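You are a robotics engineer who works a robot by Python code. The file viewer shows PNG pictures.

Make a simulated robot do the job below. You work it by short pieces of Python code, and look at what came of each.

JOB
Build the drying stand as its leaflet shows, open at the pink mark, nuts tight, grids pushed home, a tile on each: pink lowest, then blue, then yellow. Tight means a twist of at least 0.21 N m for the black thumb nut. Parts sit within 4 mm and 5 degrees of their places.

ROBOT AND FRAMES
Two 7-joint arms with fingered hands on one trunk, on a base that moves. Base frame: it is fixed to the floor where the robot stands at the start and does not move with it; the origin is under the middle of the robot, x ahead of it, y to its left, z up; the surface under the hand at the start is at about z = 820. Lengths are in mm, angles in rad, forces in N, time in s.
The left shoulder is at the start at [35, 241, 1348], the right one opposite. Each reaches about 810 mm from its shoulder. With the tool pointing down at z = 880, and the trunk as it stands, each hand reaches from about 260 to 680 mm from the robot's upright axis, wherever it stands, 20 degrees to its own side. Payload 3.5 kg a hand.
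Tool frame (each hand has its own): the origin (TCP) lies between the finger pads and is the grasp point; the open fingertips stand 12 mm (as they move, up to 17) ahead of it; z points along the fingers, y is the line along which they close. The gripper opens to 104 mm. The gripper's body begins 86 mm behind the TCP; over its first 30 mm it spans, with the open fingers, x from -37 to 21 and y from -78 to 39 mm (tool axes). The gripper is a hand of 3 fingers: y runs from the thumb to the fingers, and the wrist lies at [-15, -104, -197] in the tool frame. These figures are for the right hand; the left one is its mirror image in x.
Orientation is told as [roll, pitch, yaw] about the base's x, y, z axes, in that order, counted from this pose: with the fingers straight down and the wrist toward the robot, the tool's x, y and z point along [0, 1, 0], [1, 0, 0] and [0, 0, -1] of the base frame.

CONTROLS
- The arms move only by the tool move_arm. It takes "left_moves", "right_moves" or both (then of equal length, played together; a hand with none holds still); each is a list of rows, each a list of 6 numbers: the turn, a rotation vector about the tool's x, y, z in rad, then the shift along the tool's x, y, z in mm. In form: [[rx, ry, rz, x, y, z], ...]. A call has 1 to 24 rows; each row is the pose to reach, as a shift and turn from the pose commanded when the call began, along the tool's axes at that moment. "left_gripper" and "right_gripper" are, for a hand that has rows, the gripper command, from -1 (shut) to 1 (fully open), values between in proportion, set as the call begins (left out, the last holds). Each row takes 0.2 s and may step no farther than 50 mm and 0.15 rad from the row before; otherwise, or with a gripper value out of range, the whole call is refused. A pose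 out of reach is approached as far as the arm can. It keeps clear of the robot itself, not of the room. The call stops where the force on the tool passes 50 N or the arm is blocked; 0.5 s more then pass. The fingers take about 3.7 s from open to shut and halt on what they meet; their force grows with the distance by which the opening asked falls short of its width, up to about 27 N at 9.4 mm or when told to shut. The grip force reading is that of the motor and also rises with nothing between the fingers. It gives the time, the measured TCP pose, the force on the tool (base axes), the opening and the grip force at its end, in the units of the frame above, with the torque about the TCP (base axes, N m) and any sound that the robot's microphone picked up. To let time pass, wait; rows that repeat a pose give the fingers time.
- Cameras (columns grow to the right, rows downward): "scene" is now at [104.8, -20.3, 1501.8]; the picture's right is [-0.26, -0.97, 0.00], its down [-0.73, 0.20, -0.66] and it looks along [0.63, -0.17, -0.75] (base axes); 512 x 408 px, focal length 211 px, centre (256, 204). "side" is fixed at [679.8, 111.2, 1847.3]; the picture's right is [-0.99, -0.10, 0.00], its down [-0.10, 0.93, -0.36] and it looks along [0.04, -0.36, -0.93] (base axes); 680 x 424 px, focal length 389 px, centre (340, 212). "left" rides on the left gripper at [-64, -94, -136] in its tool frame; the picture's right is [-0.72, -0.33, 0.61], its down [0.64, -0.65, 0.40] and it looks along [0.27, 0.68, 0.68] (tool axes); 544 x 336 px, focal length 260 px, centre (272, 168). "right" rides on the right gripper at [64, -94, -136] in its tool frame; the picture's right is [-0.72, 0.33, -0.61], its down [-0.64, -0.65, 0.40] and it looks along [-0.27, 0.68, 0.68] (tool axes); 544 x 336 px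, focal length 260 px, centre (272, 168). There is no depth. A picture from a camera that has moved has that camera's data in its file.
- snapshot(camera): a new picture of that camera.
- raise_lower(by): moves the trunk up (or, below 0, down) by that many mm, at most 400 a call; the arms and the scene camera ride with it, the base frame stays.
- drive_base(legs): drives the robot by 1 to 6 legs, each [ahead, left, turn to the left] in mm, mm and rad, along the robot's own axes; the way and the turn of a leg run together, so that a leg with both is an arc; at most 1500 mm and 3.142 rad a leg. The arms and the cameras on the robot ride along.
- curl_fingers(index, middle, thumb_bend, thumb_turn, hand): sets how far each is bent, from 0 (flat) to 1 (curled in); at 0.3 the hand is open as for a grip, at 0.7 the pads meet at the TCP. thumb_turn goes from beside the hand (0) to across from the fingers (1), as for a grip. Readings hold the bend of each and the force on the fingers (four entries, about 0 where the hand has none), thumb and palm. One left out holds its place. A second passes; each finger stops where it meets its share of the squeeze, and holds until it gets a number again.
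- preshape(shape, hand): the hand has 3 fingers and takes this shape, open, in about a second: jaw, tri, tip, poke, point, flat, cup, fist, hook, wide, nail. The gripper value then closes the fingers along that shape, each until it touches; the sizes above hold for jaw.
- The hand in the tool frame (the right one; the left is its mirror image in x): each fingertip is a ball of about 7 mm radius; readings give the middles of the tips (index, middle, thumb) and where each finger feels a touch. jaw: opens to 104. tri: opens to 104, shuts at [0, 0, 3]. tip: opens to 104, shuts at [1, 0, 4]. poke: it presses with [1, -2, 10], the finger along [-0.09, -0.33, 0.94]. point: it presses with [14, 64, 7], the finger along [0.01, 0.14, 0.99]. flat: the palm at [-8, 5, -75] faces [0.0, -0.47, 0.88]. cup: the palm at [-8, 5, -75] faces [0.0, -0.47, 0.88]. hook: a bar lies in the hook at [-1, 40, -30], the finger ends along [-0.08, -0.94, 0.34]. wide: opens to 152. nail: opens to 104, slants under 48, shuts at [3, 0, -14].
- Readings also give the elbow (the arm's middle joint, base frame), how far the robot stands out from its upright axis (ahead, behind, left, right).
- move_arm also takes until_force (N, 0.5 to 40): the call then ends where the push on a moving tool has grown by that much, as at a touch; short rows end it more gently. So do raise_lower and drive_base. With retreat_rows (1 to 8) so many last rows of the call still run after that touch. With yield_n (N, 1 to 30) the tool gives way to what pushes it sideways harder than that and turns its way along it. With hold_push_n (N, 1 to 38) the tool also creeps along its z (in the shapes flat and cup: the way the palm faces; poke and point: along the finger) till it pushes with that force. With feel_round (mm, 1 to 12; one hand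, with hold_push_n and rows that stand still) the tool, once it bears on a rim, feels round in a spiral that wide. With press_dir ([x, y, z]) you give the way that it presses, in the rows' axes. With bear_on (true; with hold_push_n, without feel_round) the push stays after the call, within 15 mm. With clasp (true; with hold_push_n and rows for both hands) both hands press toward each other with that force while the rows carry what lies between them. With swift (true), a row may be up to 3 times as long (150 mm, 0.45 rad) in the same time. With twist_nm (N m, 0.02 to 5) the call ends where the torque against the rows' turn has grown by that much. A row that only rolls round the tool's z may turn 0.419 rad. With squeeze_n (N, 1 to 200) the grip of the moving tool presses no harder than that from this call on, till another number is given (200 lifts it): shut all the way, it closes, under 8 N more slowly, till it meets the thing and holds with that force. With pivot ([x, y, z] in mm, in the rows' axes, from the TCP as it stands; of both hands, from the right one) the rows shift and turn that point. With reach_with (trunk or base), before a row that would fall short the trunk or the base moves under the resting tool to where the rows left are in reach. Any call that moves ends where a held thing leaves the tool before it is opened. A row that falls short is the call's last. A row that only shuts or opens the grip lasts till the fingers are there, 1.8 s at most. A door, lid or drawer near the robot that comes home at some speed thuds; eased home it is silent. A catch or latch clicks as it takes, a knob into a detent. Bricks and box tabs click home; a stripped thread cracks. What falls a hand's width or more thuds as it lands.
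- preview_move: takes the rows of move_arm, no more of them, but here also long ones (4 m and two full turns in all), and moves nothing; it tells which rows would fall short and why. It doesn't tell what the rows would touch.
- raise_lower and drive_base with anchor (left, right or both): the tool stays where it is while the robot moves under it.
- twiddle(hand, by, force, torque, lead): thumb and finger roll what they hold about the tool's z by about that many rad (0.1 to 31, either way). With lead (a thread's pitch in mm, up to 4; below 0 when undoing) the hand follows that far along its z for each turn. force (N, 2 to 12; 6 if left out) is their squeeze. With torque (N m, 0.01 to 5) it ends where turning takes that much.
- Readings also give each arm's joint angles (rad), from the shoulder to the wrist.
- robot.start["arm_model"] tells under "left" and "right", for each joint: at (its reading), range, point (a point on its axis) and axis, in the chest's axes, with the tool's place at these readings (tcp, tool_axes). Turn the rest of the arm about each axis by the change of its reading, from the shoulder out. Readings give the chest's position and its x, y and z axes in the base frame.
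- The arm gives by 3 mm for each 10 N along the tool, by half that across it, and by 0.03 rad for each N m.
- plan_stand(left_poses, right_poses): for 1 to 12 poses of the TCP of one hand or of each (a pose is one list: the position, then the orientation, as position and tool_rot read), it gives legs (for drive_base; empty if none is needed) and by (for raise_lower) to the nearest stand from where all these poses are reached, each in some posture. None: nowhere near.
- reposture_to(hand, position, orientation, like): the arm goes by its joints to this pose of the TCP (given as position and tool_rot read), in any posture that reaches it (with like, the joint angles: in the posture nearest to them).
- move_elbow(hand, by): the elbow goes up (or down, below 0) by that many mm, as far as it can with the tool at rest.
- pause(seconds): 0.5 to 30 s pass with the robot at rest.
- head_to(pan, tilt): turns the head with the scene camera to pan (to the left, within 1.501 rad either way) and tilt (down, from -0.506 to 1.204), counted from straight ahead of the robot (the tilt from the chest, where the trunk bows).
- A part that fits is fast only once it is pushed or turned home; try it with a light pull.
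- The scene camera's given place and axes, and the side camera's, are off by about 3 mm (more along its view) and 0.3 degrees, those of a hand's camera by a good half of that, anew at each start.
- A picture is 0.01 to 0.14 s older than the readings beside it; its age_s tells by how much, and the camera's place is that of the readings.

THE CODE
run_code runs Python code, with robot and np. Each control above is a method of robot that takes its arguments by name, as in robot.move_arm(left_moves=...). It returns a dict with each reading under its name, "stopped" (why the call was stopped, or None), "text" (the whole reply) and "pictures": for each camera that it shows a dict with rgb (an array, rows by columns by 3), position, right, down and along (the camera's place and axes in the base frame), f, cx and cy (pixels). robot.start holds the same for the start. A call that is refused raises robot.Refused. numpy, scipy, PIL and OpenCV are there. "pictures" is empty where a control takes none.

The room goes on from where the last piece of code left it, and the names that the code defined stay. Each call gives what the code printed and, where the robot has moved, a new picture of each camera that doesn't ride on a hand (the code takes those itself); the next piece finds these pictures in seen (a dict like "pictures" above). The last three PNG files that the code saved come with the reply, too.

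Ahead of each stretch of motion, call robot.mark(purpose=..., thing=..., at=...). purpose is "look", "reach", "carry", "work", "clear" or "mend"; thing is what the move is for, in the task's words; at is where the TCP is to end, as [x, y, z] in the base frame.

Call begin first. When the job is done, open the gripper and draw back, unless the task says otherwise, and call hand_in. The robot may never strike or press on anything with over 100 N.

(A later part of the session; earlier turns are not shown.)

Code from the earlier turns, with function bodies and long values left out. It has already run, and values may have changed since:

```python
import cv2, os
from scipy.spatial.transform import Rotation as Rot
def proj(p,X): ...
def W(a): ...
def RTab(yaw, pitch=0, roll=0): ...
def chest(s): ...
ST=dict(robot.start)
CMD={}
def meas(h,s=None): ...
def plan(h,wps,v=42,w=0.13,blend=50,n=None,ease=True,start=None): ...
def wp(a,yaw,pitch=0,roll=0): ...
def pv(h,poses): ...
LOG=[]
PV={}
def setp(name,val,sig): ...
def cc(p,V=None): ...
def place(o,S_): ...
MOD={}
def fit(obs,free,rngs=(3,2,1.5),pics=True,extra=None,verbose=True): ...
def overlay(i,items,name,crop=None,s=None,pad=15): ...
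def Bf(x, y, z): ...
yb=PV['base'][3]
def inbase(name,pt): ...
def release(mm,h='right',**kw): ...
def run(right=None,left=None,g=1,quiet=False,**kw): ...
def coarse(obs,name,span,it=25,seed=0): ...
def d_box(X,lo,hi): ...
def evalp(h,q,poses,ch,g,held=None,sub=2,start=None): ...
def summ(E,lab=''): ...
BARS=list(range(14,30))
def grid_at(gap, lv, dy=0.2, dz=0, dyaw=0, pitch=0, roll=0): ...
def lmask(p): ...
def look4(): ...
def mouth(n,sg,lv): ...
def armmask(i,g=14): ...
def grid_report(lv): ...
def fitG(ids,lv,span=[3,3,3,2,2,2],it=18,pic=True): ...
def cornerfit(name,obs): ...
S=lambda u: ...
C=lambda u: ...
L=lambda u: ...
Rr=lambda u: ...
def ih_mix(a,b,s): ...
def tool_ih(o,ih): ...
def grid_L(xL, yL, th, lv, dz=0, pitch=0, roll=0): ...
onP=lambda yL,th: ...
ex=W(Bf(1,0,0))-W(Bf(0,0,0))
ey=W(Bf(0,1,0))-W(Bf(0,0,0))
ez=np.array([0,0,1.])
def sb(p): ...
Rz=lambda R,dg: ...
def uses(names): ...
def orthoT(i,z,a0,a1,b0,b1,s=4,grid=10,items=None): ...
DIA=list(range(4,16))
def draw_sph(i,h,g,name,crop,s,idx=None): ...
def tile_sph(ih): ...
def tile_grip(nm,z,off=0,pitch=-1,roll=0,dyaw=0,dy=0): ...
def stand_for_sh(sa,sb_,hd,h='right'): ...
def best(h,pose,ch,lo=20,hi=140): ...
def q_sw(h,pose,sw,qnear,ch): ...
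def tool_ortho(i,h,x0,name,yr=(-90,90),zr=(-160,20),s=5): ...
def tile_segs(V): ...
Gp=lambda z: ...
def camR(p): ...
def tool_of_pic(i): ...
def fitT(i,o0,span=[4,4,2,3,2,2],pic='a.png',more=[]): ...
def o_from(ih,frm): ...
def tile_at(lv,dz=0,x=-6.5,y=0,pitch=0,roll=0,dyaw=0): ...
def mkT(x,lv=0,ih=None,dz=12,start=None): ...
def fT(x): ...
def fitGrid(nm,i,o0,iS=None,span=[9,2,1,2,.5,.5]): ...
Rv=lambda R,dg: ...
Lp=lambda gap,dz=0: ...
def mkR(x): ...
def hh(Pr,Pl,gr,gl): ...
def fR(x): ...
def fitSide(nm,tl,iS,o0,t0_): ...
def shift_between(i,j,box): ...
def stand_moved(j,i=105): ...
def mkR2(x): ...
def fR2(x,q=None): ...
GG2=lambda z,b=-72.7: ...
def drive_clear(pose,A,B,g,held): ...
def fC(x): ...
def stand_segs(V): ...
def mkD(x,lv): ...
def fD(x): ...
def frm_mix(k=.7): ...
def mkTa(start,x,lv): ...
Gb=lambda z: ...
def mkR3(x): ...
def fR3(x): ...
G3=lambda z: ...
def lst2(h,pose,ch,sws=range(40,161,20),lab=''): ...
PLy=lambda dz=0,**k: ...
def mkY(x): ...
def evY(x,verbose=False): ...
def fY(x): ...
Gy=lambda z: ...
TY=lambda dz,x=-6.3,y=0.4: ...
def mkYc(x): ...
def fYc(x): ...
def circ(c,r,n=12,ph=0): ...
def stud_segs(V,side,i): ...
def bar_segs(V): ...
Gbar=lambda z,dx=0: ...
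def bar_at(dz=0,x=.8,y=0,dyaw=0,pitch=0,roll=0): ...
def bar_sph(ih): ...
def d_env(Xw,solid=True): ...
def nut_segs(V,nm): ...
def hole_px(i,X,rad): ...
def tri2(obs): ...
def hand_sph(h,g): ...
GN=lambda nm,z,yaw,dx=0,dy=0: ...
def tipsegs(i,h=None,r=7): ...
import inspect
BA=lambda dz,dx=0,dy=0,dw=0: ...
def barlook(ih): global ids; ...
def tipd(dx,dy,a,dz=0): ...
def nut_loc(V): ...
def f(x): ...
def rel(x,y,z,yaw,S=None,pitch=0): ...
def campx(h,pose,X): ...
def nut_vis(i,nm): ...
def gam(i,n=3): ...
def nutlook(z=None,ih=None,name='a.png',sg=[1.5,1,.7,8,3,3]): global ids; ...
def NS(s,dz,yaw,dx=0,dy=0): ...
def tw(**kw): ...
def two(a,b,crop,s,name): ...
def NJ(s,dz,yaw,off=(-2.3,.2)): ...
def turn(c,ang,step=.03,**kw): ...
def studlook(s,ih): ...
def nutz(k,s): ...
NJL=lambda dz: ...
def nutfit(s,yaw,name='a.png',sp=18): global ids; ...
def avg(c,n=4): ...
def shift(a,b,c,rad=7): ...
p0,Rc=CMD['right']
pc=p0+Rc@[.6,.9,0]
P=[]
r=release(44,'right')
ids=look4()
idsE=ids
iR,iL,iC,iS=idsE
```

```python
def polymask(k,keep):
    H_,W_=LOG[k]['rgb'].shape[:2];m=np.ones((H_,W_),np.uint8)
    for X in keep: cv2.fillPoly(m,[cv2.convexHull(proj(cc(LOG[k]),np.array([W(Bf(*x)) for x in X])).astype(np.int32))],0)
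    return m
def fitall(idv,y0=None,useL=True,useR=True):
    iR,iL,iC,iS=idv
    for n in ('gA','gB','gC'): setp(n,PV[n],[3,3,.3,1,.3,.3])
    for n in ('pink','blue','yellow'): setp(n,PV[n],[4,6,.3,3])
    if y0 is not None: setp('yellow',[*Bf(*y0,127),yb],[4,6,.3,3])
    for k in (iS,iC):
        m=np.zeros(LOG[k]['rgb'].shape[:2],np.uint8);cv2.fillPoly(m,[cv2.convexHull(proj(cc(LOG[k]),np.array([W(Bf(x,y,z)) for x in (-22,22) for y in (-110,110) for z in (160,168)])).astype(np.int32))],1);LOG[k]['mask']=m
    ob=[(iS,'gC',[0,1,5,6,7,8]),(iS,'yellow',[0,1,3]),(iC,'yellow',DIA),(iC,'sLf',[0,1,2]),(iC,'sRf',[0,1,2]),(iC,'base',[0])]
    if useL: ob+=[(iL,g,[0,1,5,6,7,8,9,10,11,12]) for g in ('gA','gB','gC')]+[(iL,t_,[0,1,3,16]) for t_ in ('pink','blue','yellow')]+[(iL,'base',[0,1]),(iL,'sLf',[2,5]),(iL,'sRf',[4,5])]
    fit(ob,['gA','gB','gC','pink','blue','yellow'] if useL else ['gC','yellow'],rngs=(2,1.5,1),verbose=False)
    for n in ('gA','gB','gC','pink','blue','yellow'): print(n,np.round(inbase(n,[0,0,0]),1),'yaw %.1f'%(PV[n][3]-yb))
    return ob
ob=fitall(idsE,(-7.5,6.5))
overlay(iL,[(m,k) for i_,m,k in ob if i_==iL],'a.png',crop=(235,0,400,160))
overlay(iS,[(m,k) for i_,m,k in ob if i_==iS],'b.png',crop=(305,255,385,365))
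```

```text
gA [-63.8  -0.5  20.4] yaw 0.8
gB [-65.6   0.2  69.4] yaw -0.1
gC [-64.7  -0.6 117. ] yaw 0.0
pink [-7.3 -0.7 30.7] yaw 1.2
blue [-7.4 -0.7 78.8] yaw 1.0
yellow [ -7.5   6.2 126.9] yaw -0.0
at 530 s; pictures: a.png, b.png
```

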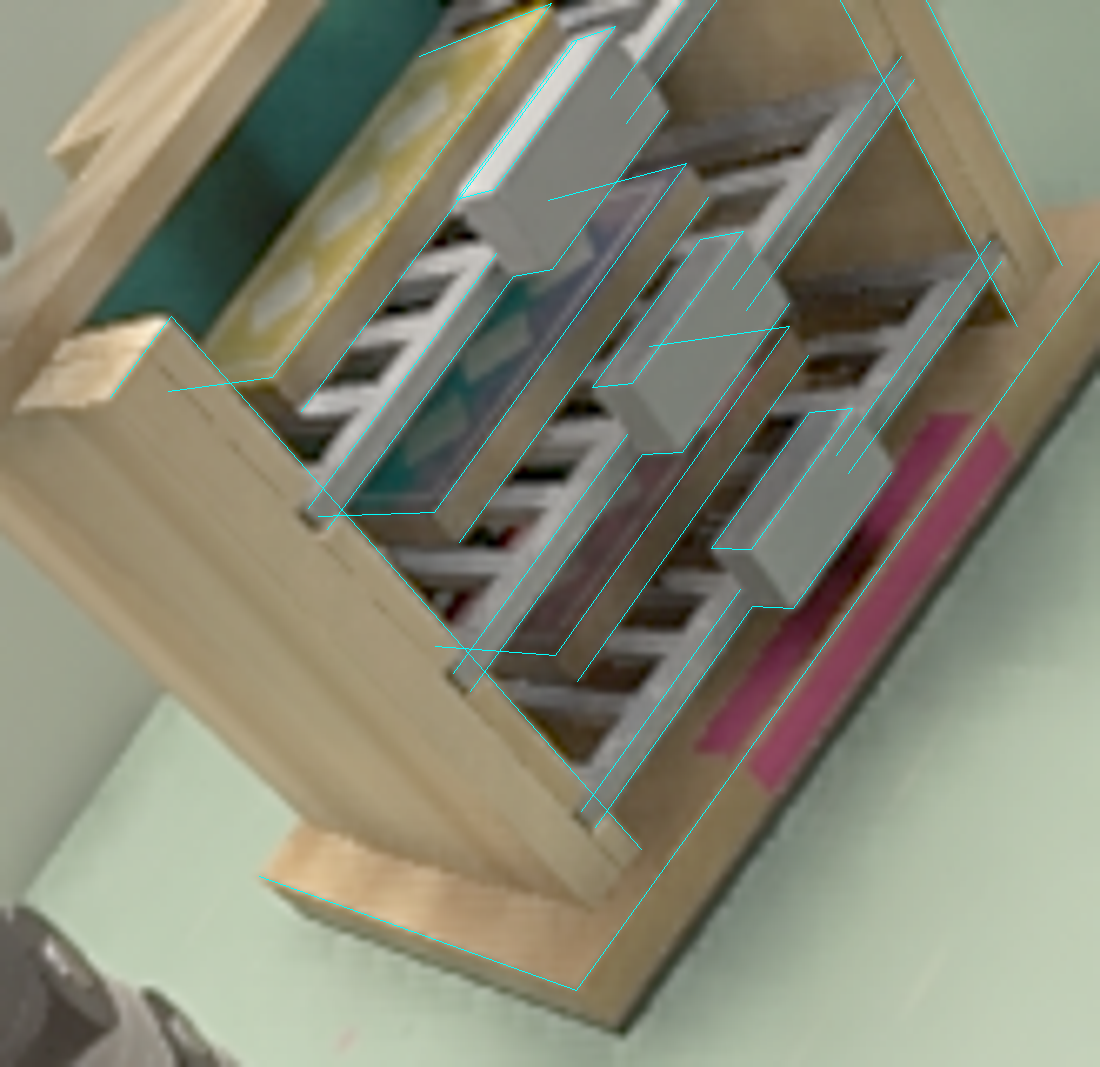

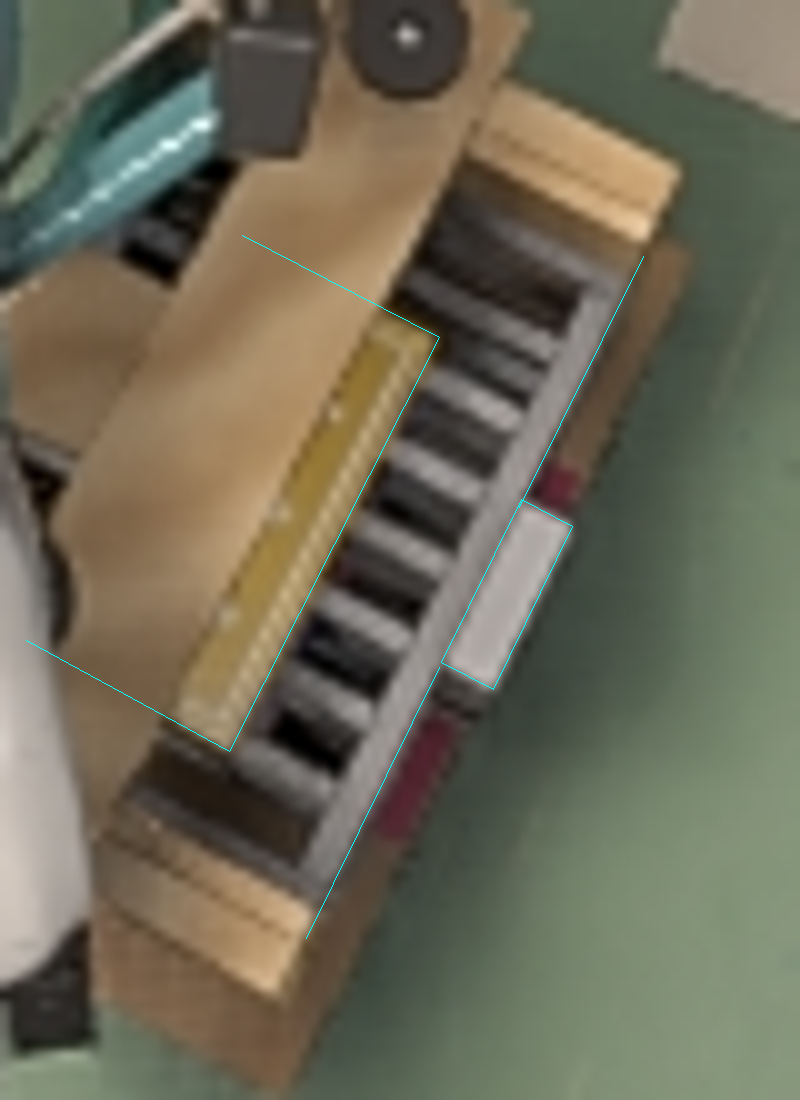

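```python
def d_fine(Xw):
    B=np.array([sb(x) for x in Xw])
    D={'sideL':d_box(B,[-66,77,0],[65,97,161]),'sideR':d_box(B,[-66,-97,0],[65,-77,161]),'bar':d_box(B,[-20.5,-110,160],[20,110,169]),'nutL':d_box(B,[-14,76,168],[14,104,187]),'base':d_box(B,[-75,-115,-21],[75,115,0]),'table':B[:,2]+21,'tile':d_box(B,[-32.5,-50,117],[18,56,127])}
    for n in 'ABC':
        x,_,z=inbase('g'+n,[0,0,0]);D['g'+n]=d_box(B,[x,-82,z-6],[52,82,z]);D['h'+n]=d_box(B,[x-12.6,-20,z-6],[x,20,z+13.2])
    return D
def clr(pose,g,h='left',n=5):
    S_=hand_sph(h,g);D=d_fine(pose[0]+S_[:,:3]@pose[1].T);o=sorted((round(float((v-S_[:,3]).min()),1),k,int((v-S_[:,3]).argmin())) for k,v in D.items());return o[:n]
TIPO=np.array([2.5,56.3,4.1]);TIPC=np.array([2.5,7.3,4.1])
def LT(x,y,z,yw,pt,tip=TIPO):
    R=RTab(yb+yw,-pt);return (W(Bf(x,y,z))-R@tip,R)
print(ST['left_fingertips'],ST['left_finger_gap'])
ch=chest(ST);qL=np.array(ST['left_joint angles'])
for yw,pt,x,y in [(-10,40,-23,25),(-15,40,-23,25),(-15,45,-21,25),(-20,45,-21,20),(-15,35,-25,25),(-15,40,-23,10)]:
    G=LT(x,y,134,yw,pt);P=plan('left',[LT(x-70,y+20,160,yw,pt),G]);E=evalp('left',qL,P,ch,100);print(yw,pt,x,y,clr(G,99),'\n      ',clr(LT(x,y-7,134,yw,pt),99));summ(E,'     ');pv('left',P)
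for yw,pt in [(-15,45),(-15,52),(-20,55)]:
    for z in (121,73,24): print(yw,pt,z,clr(LT(-86,0,z,yw,pt,TIPC),1))
    P=plan('left',[LT(-100,0,121,yw,pt,TIPC),LT(-100,0,24,yw,pt,TIPC)]);summ(evalp('left',qL,P,ch,1));pv('left',P)
print(hand_sph('left',1)[:9],hand_sph('left',99)[12:])
```

```text
[[-5.5, 55.7, 4.0], [10.0, 56.7, 4.2], [-0.7, -57.9, 2.2]] 99.7
-10 40 -23 25 [(0.2, 'tile', 0), (3.5, 'bar', 4), (10.2, 'gC', 0), (20.0, 'sideL', 8), (25.2, 'hC', 5)] 
       [(0.2, 'tile', 0), (3.5, 'bar', 4), (10.2, 'gC', 0), (25.2, 'hC', 5), (25.9, 'hB', 2)]
      n=8 sw 63..7 dmax 424 leaf 221 env 0 margin 0.33 q6max -0.27 sing2 0.72 maxdq 0.18 [ 0.02  0.11 -0.9   1.71  0.27 -0.27 -0.23]
8 rows: every row is in reach
-15 40 -23 25 [(0.2, 'tile', 0), (3.2, 'bar', 4), (10.2, 'gC', 0), (15.7, 'sideL', 8), (25.0, 'hC', 5)] 
       [(0.2, 'tile', 0), (3.2, 'bar', 4), (10.2, 'gC', 0), (22.2, 'sideL', 8), (25.0, 'hC', 5)]
      n=8 sw 63..17 dmax 428 leaf 238 env 0 margin 0.35 q6max -0.25 sing2 0.71 maxdq 0.15 [ 0.13  0.18 -0.97  1.69  0.48 -0.25 -0.32]
8 rows: every row is in reach
-15 45 -21 25 [(0.2, 'tile', 0), (3.4, 'bar', 4), (10.2, 'gC', 0), (13.7, 'sideL', 8), (22.5, 'hC', 5)] 
       [(0.2, 'tile', 0), (3.4, 'bar', 4), (10.2, 'gC', 0), (20.5, 'sideL', 8), (21.2, 'hB', 2)]
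      n=8 sw 63..22 dmax 444 leaf 235 env 0 margin 0.36 q6max -0.07 sing2 0.71 maxdq 0.16 [ 0.18  0.21 -1.05  1.61  0.62 -0.07 -0.4 ]
8 rows: every row is in reach
-20 45 -21 20 [(0.2, 'tile', 0), (3.2, 'bar', 4), (10.2, 'gC', 0), (14.1, 'sideL', 8), (22.4, 'hC', 5)] 
       [(0.2, 'tile', 0), (3.2, 'bar', 4), (10.2, 'gC', 0), (20.9, 'hB', 2), (20.9, 'sideL', 8)]
      n=8 sw 63..36 dmax 450 leaf 247 env 0 margin 0.36 q6max -0.01 sing2 0.71 maxdq 0.16 [ 0.33  0.27 -1.2   1.58  0.88 -0.01 -0.51]
8 rows: every row is in reach
-15 35 -25 25 [(0.2, 'tile', 0), (3.2, 'bar', 4), (10.2, 'gC', 0), (18.3, 'sideL', 8), (26.8, 'hC', 3)] 
       [(0.2, 'tile', 0), (3.2, 'bar', 4), (10.2, 'gC', 0), (24.5, 'sideL', 8), (26.8, 'hC', 3)]
      n=8 sw 63..15 dmax 414 leaf 239 env 0 margin 0.34 q6max -0.42 sing2 0.72 maxdq 0.15 [ 0.12  0.17 -0.95  1.76  0.38 -0.42 -0.22]
8 rows: every row is in reach
-15 40 -23 10 [(0.2, 'tile', 0), (3.2, 'bar', 4), (10.2, 'gC', 0), (24.3, 'hB', 2), (25.0, 'hC', 5)] 
       [(0.2, 'tile', 0), (3.2, 'bar', 4), (10.2, 'gC', 0), (22.8, 'hB', 2), (25.0, 'hC', 5)]
      n=8 sw 63..14 dmax 428 leaf 224 env 0 margin 0.34 q6max -0.26 sing2 0.72 maxdq 0.16 [ 0.1   0.15 -0.98  1.69  0.42 -0.26 -0.3 ]
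8 rows: every row is in reach
-15 45 121 [(-0.6, 'hC', 1), (12.4, 'gC', 1), (27.6, 'hB', 2), (42.4, 'tile', 4), (45.7, 'gB', 2)]
-15 45 73 [(-2.7, 'hC', 6), (-1.4, 'hB', 1), (10.0, 'gC', 6), (11.6, 'gB', 1), (29.4, 'hA', 2)]
-15 45 24 [(-3.5, 'hB', 6), (0.3, 'hA', 1), (9.1, 'gB', 6), (13.2, 'gA', 1), (18.7, 'base', 1)]
 n=10 sw 63..21 dmax 482 leaf 208 env 9 margin 0.35 q6max 0.22 sing2 0.71 maxdq 0.19 [ 0.11  0.22 -1.17  1.39  0.46  0.22 -0.29]
10 rows: every row is in reach
-15 52 121 [(-0.6, 'hC', 1), (12.5, 'gC', 1), (25.8, 'hB', 2), (43.9, 'gB', 2), (44.3, 'tile', 1)]
-15 52 73 [(-1.4, 'hB', 1), (2.7, 'hC', 6), (11.6, 'gB', 1), (15.2, 'gC', 4), (27.6, 'hA', 2)]
-15 52 24 [(0.3, 'hA', 1), (1.8, 'hB', 6), (13.3, 'gA', 1), (14.4, 'gB', 6), (17.9, 'base', 2)]
 n=10 sw 63..29 dmax 503 leaf 207 env 12 margin 0.35 q6max 0.48 sing2 0.71 maxdq 0.21 [ 0.19  0.21 -1.31  1.26  0.56  0.48 -0.29]
10 rows: every row is in reach
-20 55 121 [(-1.3, 'hC', 1), (11.8, 'gC', 1), (25.1, 'hB', 2), (43.1, 'gB', 2), (43.6, 'tile', 1)]
-20 55 73 [(-2.1, 'hB', 1), (3.5, 'hC', 6), (10.9, 'gB', 1), (15.4, 'gC', 4), (26.9, 'hA', 2)]
-20 55 24 [(-0.4, 'hA', 1), (2.7, 'hB', 6), (12.6, 'gA', 1), (15.3, 'gB', 6), (17.2, 'base', 2)]
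 n=10 sw 64..50 dmax 515 leaf 221 env 12 margin 0.36 q6max 0.65 sing2 0.71 maxdq 0.26 [ 0.38  0.22 -1.58  1.17  0.75  0.65 -0.28]
10 rows: every row is in reach
[[ -6.      7.5     4.      7.   ]
 [ 11.      7.5     4.      7.   ]
 [ -0.     -7.5     3.      7.   ]
 [-10.     24.348 -15.      8.   ]
 [ 14.     25.9   -10.      8.   ]
 [-12.     33.197 -36.      9.   ]
 [ 17.     38.3   -29.      9.   ]
 [-12.     36.    -60.     11.   ]
 [ 17.     40.    -58.     11.   ]] [[  -0.     -65.5    -15.      10.   ]
 [  -0.     -44.375  -50.      17.   ]
 [  -0.     -35.     -85.      22.   ]
 [  15.     -71.    -153.      37.   ]
 [  15.    -104.    -197.      50.   ]
 [ -66.    -100.    -143.      18.   ]
 [ -30.     -90.    -148.      10.   ]]
at 530 s; pictures: scene, side
```

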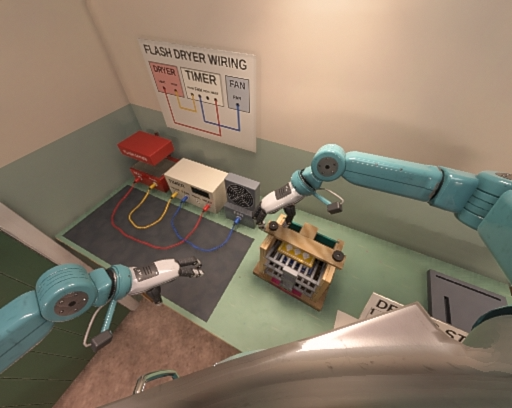

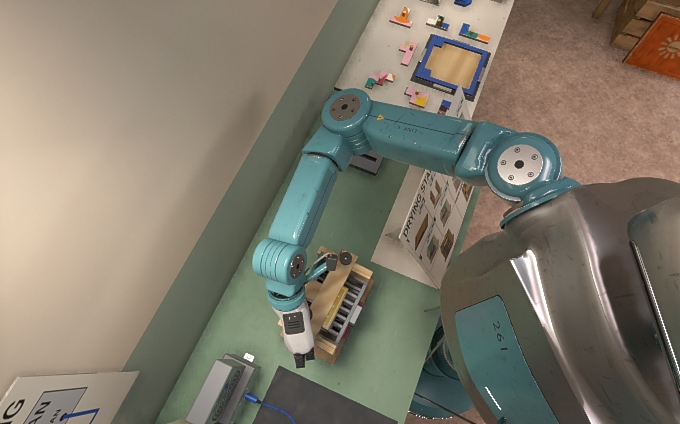

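```python
YW,PT=-15,48
PL=plan('left',[LT(-110,34,166,YW-3,PT-4),LT(-60,14,152,YW,PT)],v=30,w=.1,blend=30)+[LT(-47,11,147,YW,PT),LT(-37,9,143.5,YW,PT),LT(-31,8,141,YW,PT),LT(-28,8,139.5,YW,PT)]
summ(evalp('left',qL,PL,ch,100));print([clr(p,99,n=1)[0] for p in PL]);pv('left',PL)
p0,Rc=CMD['right'];qR=np.array(ST['right_joint angles'])
PR=plan('right',[(p0+ez*45,Rc),wp([690,262,1135],128)],n=len(PL),blend=20);E=evalp('right',qR,PR,ch,44);summ(E);print(hh(PR,PL,44,99))
assert min(clr(p,99,n=1)[0][0] for p in PL)>4 and hh(PR,PL,44,99).min()>25
robot.mark(purpose='mend',thing='yellow tile',at=[round(float(x)) for x in LT(-23.5,1.5,134,YW,PT)[0]])
r=run(right=PR,left=PL)
ids=look4()
def tipsb(h='left'): return np.round([sb(meas(h)[0]+meas(h)[1]@np.array(t_)) for t_ in ST[h+'_fingertips']],1).tolist()
print(tipsb())
overlay(ids[1],[('yellow',[0,1,3,16]),('gC',[0,1,5,6,7,8,9]),('bf',[0,8]),tipsegs(ids[1])],'a.png',crop=(130,60,430,300))
overlay(ids[0],[('yellow',[0,1,3]),('gC',[0,1,5,6,7,8]),('bf',[0]),tipsegs(ids[1])],'b.png',crop=(30,130,330,336))
```

```text
n=14 sw 64..20 dmax 445 leaf 222 env 3 margin 0.34 q6max 0.01 sing2 0.70 maxdq 0.11 [ 0.15  0.2  -1.08  1.6   0.63  0.01 -0.44]
[(130.4, 'table', 2), (118.3, 'sideL', 0), (96.4, 'sideL', 4), (76.7, 'sideL', 4), (61.1, 'sideL', 1), (49.6, 'sideL', 1), (43.4, 'sideL', 1), (28.6, 'hC', 0), (17.4, 'hC', 0), (15.1, 'hC', 0), (16.0, 'hC', 0), (9.9, 'tile', 1), (5.9, 'bar', 4), (3.8, 'bar', 4)]
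14 rows: every row is in reach
 n=14 sw 78..76 dmax 392 leaf 148 env -6 margin 0.53 q6max -0.98 sing2 0.58 maxdq 0.02 [ 1.2   0.99 -1.12  1.98  1.78 -1.22 -0.62]
[158. 140. 125. 113. 106. 104. 102.  97.  95.  97. 102. 108. 114. 117.]
Traceback (most recent call last):
  File "code235", line 6, in <module>
    assert min(clr(p,99,n=1)[0][0] for p in PL)>4 and hh(PR,PL,44,99).min()>25
           ^^^^^^^^^^^^^^^^^^^^^^^^^^^^^^^^^^^^^^^^^^^^^^^^^^^^^^^^^^^^^^^^^^^
AssertionError
at 530 s; pictures: scene, side
```

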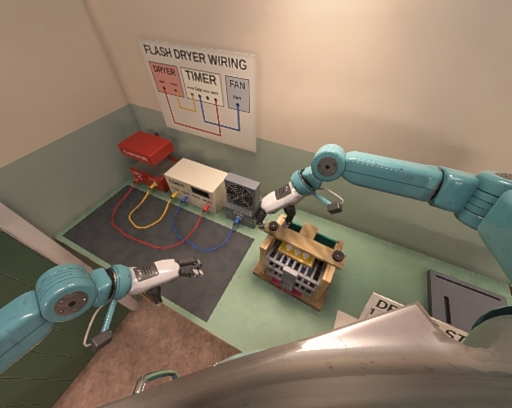

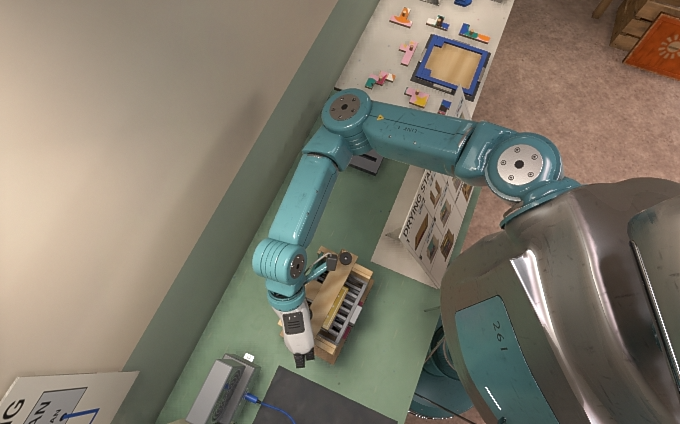

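```python
YW,PT=-15,46
PL=plan('left',[LT(-110,34,166,YW-3,PT-4),LT(-62,14,152,YW,PT)],v=30,w=.1,blend=30)+[LT(-50,11,147,YW,PT),LT(-41,9,143,YW,PT),LT(-35.5,8,140.5,YW,PT),LT(-33,8,139.5,YW,PT)]
PR=plan('right',[(p0+ez*45,Rc),wp([690,262,1135],128)],n=len(PL),blend=20)
assert min(clr(p,99,n=1)[0][0] for p in PL)>5 and hh(PR,PL,44,99).min()>25
robot.mark(purpose='mend',thing='yellow tile',at=[round(float(x)) for x in LT(-23.5,1.5,134,YW,PT)[0]])
r=run(right=PR,left=PL)
ids=look4()
def tipsb(h='left'): return np.round([sb(meas(h)[0]+meas(h)[1]@np.array(t_)) for t_ in ST[h+'_fingertips']],1).tolist()
print(tipsb(),sb(CMD['left'][0]+CMD['left'][1]@TIPO))
overlay(ids[1],[('yellow',[0,1,3,16]),('gC',[0,1,5,6,7,8,9]),('bf',[0,8]),tipsegs(ids[1])],'a.png',crop=(130,30,450,280))
overlay(ids[0],[('yellow',[0,1,3]),('gC',[0,1,5,6,7,8]),('bf',[0]),tipsegs(ids[1])],'b.png',crop=(30,130,330,336))
```

```text
off by [-1.24  -2.457  0.574]
  off by [-0.247 -2.132  1.426]
right t=533.6 tab [ 688.8  259.5 1135.6] ypr [127.9   0.3   0.4] F [-0.3 -0.3 -0.1] M [0.01 0.01 0.01] gap 43.1 grip 0.0 ff [0.0, 0.1, 0.1, 0.0, 0.0, 0.1]
   q [1.19, 0.995, -1.098, 1.995, 1.77, -1.23, -0.609] swivel 76 d 363 clear 178 chest z 1349.4 stopped None
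left t=533.6 tab [615.6 221.7 944.5] ypr [-18.9 -46.1  -0.3] F [0.5 0.1 0.7] M [-0.04 -0.02  0.03] gap 99.7 grip 0.1 ff [0.0, 0.0, 0.0, 0.1, 0.0, 0.0]
   q [0.099, 0.201, -1.031, 1.658, 0.522, -0.068, -0.368] swivel 17 d 435 clear 225 chest z 1349.4 stopped None
[[-35.6, -1.5, 140.7], [-30.9, 13.3, 141.2], [-111.8, 23.3, 60.0]] [-33.08    7.003 140.409]
at 534 s; pictures: scene, side, a.png, b.png
```

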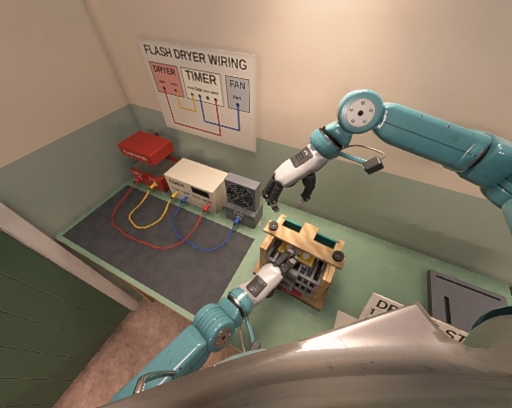

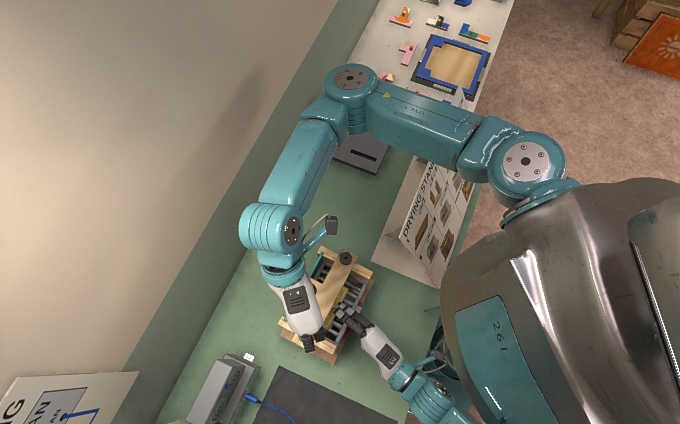

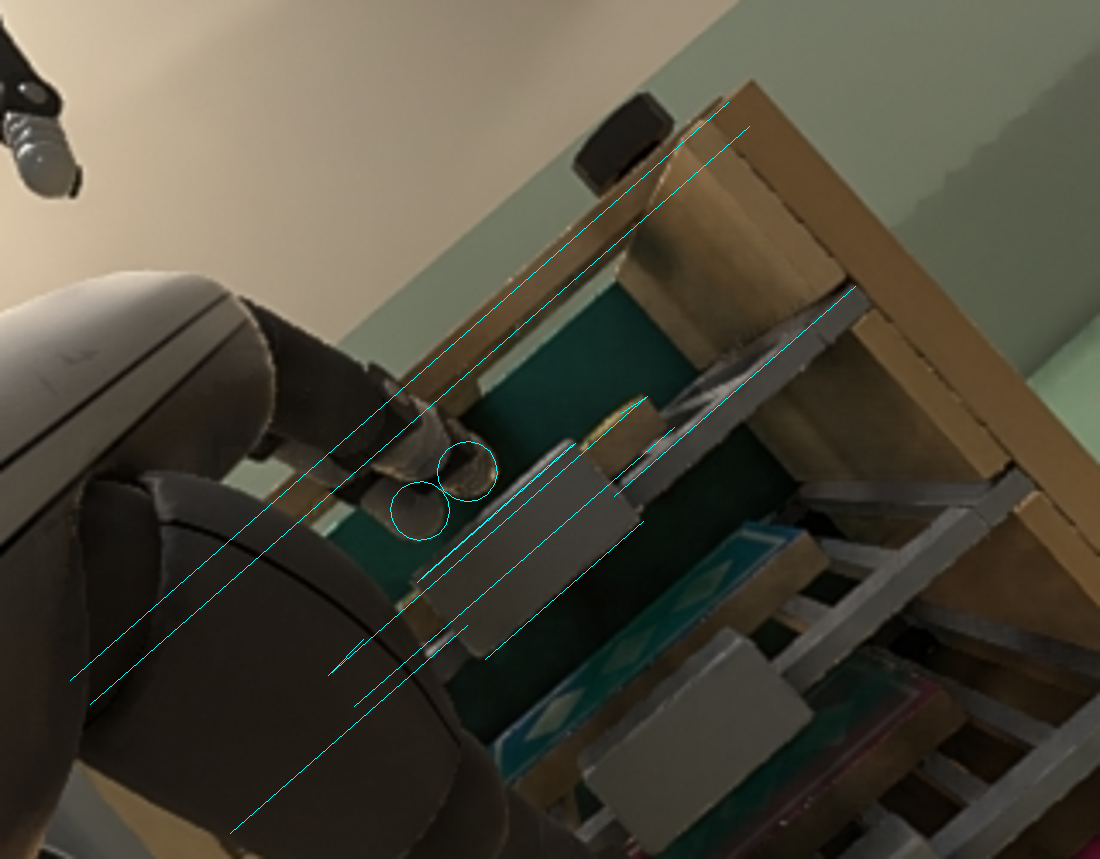

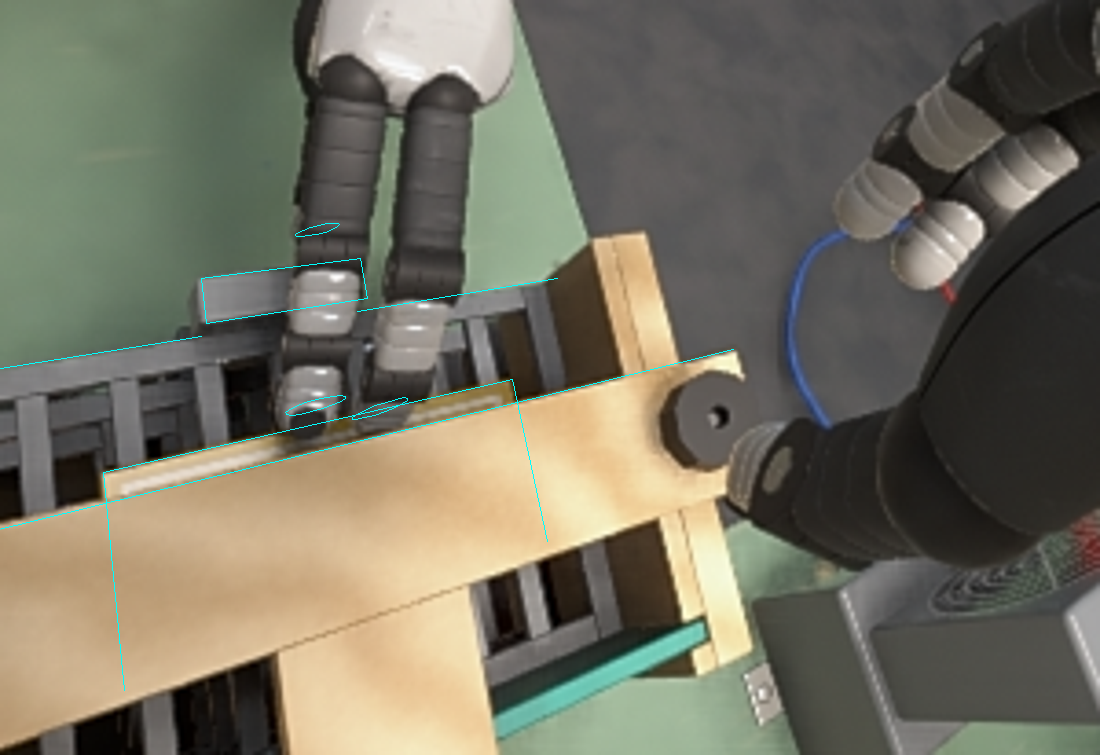

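```python
def yelR(k):
    q=cc(LOG[k]);m=np.zeros((336,544),np.uint8)
    tl=np.array([meas('left')[0]+meas('left')[1]@np.array(v) for v in [(x,y,z) for x in (-18,24) for y,z in ((48,14),(72,12),(75,-40),(50,-60),(40,-30))]])
    cv2.fillPoly(m,[cv2.convexHull(proj(q,tl).astype(np.int32))],1);m[:,225:]=1;LOG[k]['mask']=m
    MOD['yf']=lambda V:place(V['yellow'],[[[-25,-50,0],[-25,50,0]],[[-25,50,0],[-20,50,0]],[[-25,-50,0],[-20,-50,0]]])
    MOD['gf']=lambda V:place(V['gC'],[[[9,y,0],[27,y,0]] for y in [k_*18+s_*2.9 for k_ in (-3,-2,2,3) for s_ in (1,-1)]])
    setp('yellow',PV['yellow'],[4,6,.1,3]);setp('gC',PV['gC'],[3,3,.1,1,.1,.1]);coarse([(k,'yf',None)],'yellow',[2,7,.05,2],it=10)
    fit([(k,'yf',None),(k,'gC',[0,1]),(k,'gf',None),(k,'sLf',[2,5]),(k,'bf',[0])],['yellow','gC'],rngs=(2,1.5,1),verbose=False)
    g=inbase('gC',[57.4,0,0]);y=inbase('yellow',[0,0,0]);print('gC front',np.round(inbase('gC',[0,0,0]),1),'yellow',np.round(y,1),'rel grid',np.round(y-g,1)[:2],'yaw %.1f'%(PV['yellow'][3]-yb))
    overlay(k,['yf','gf',('gC',[0,1]),('bf',[0])],'b.png',crop=(30,150,260,300))
yelR(ids[0])
p0,Rc=CMD['left'];mv=lambda dx,dy,dz:(p0+ex*dx+ey*dy+ez*dz,Rc)
r=run(left=[mv(4,0,-2),mv(7.5,0,-4),mv(8.5,0,-5.3),mv(8.5,0,-6.3),mv(8.5,0,-7.2),mv(8.5,0,-8),mv(8.5,0,-8.8)],until_force=2.0,g=0)
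print(tipsb(),r.get('left_touch'))
ids=look4();yelR(ids[0])
overlay(ids[1],[('yellow',[0,1,3,16]),('bf',[0,8]),tipsegs(ids[1])],'a.png',crop=(200,80,380,240))
```

```text
coarse [-1.2 -1.1  0.   0. ]
gC front [-64.   -1.4 117. ] yellow [ -7.1   6.1 126.8] rel grid [-0.5  7.3] yaw 0.3
  off by [0.39  1.253 1.675]
left t=535.2 tab [624.6 223.4 936.8] ypr [-19.1 -46.2  -0.1] F [-1.1  0.1  0.8] M [-0.02 -0.03 -0.02] gap 99.7 grip 0.1 ff [0.4, 0.3, 0.0, 0.0, 0.0, 0.0]
   q [0.14, 0.185, -1.058, 1.595, 0.534, -0.031, -0.358] swivel 19 d 447 clear 220 chest z 1349.4 stopped None
[[-26.9, 0.8, 133.1], [-22.1, 15.6, 133.6], [-102.9, 25.8, 52.2]] [[-5.8, 52.5, 7.3], None, None]
coarse [-1.2 -1.1  0.   0. ]
gC front [-63.8  -1.5 117. ] yellow [ -7.    5.9 126.8] rel grid [-0.5  7.3] yaw 0.3
at 535 s; pictures: scene, side, b.png, a.png
```

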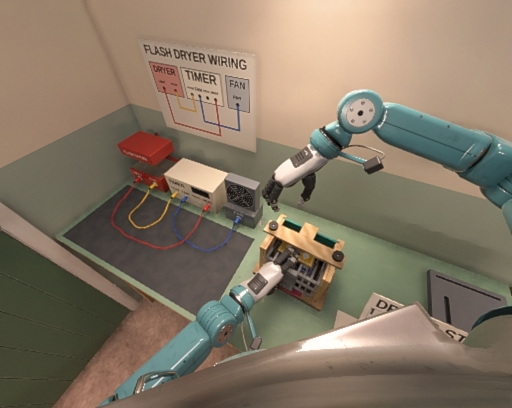

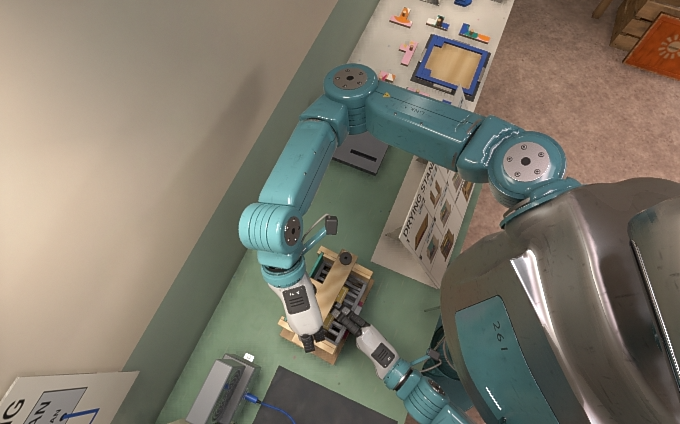

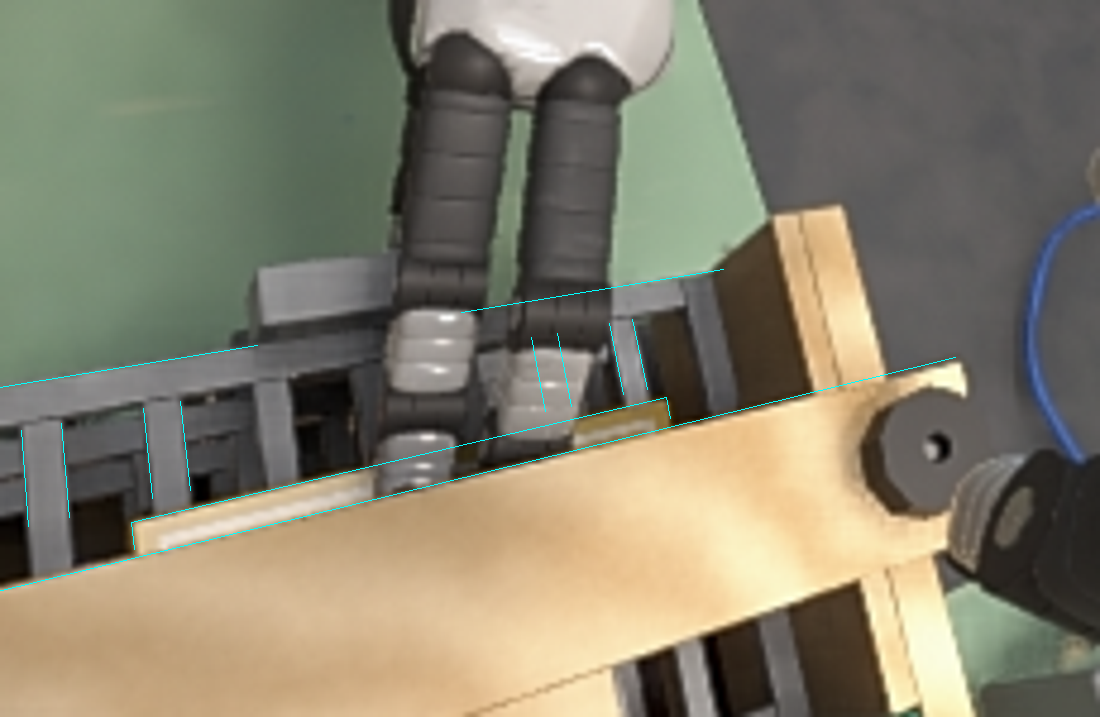

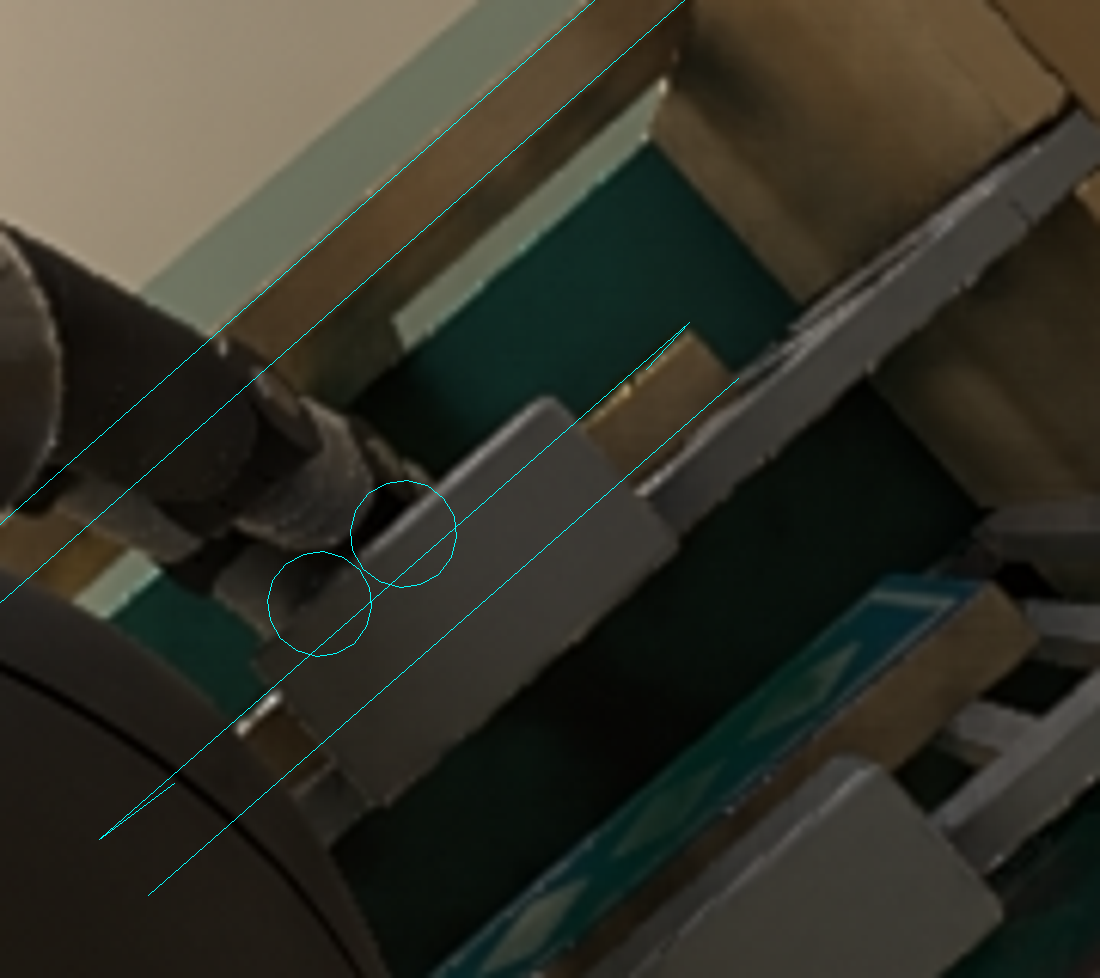

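```python
p0,Rc=CMD['left']
r=run(left=[mv(0,0,-1.0),mv(0,-.8,-1.5),mv(0,-2.2,-1.5),mv(0,-3.6,-1.5),mv(0,-5,-1.5),mv(0,-6,-1.5)],until_force=7,g=0)
print(tipsb(),r.get('left_touch'))
ids=look4();yelR(ids[0])
```

```text
left t=536.7 tab [624.7 217.7 934.6] ypr [-18.7 -46.7  -0.3] F [0.7 1.2 4.5] M [-0.12 -0.17  0.05] gap 97.5 grip 0.1 ff [3.4, 1.1, 0.0, 0.1, 0.1, 0.0]
   q [0.129, 0.173, -1.061, 1.58, 0.527, -0.014, -0.363] swivel 18 d 449 clear 215 chest z 1349.5 stopped None
[[-27.3, -4.7, 132.6], [-20.3, 10.4, 132.6], [-102.1, 19.8, 49.7]] [[-5.7, 52.9, 6.8], [10.5, 53.7, 8.3], None]
coarse [-1.2 -1.1  0.   0. ]
gC front [-64.   -1.7 117. ] yellow [ -7.3   6.  126.8] rel grid [-0.7  7.6] yaw 0.8
at 537 s; pictures: scene, side, b.png
```

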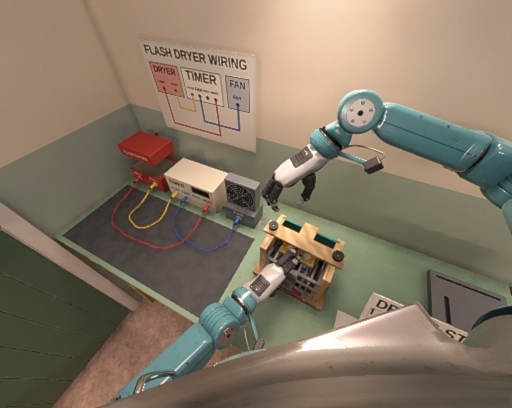

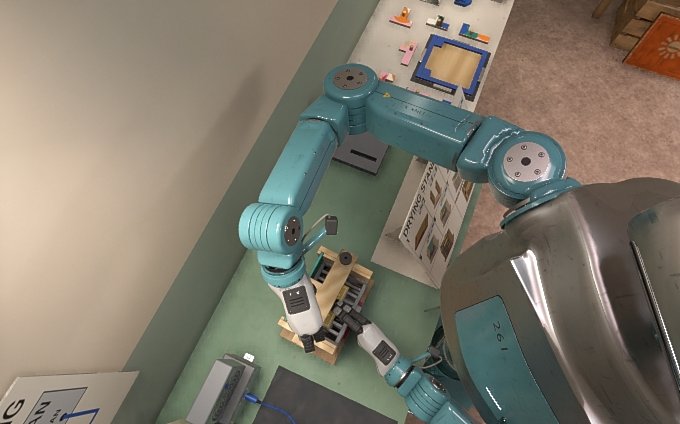

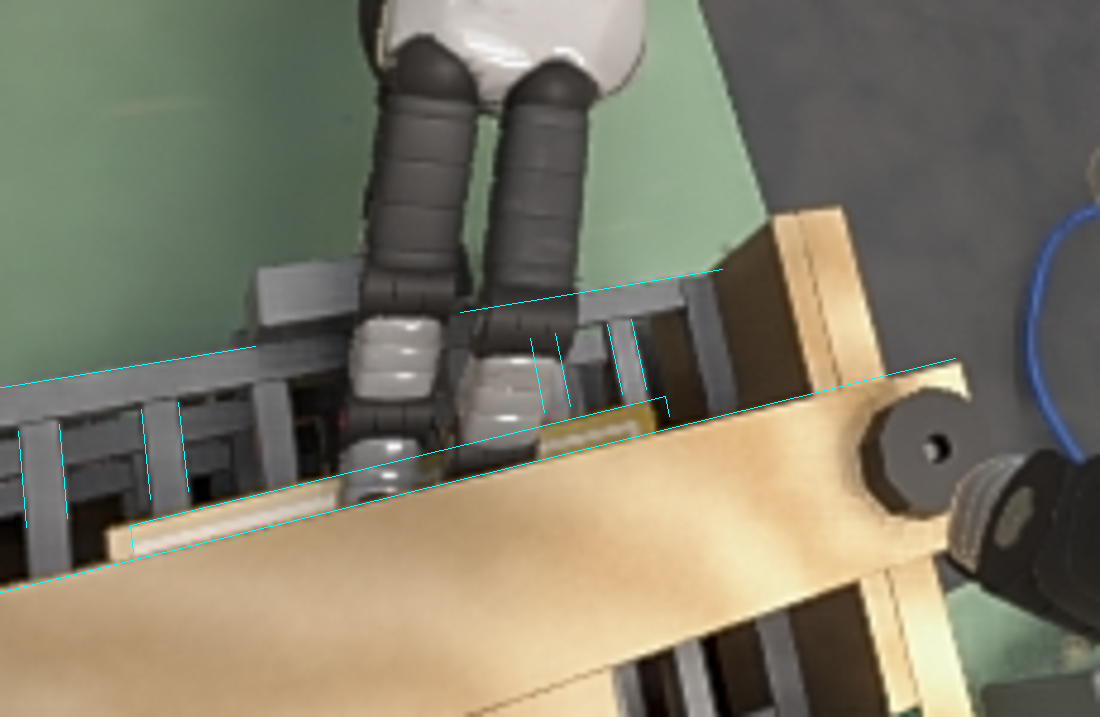

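```python
setp('yellow',[*Bf(-7.2,2.2,126.8),yb+.8],[4,6,.1,3]);yelR(ids[0])
dy=-(inbase('yellow',[0,0,0])[1]+.7);print(dy);assert -4<dy<-1.5
p0,Rc=CMD['left']
r=run(left=[mv(0,dy*f_,0) for f_ in (.35,.7,1)],until_force=7,g=0)
ids=look4();setp('yellow',[*Bf(-7.2,-.7,126.8),yb+.8],[4,6,.1,3]);yelR(ids[0]);print(tipsb())
```

```text
coarse [-1.2 -1.1  0.   0. ]
gC front [-64.   -1.6 117. ] yellow [ -7.3   2.7 126.8] rel grid [-0.6  4.2] yaw 0.8
-3.4031928633207578
  off by [-0.463  0.707  2.08 ]
left t=537.8 tab [623.1 213.5 935.7] ypr [-18.8 -46.6  -0.2] F [0.5 0.5 3.3] M [-0.09 -0.11  0.06] gap 97.5 grip 0.0 ff [2.5, 1.0, 0.0, 0.1, 0.0, 0.1]
   q [0.115, 0.166, -1.054, 1.588, 0.518, -0.024, -0.37] swivel 17 d 448 clear 212 chest z 1349.4 stopped None
coarse [-1.2 -1.1  0.   0. ]
gC front [-63.9  -1.6 117. ] yellow [ -8.6  -1.4 126.8] rel grid [-2.1  0. ] yaw 0.6
[[-27.8, -8.8, 132.3], [-23.1, 7.0, 131.9], [-103.5, 15.6, 50.9]]
at 538 s; pictures: scene, side, b.png
```

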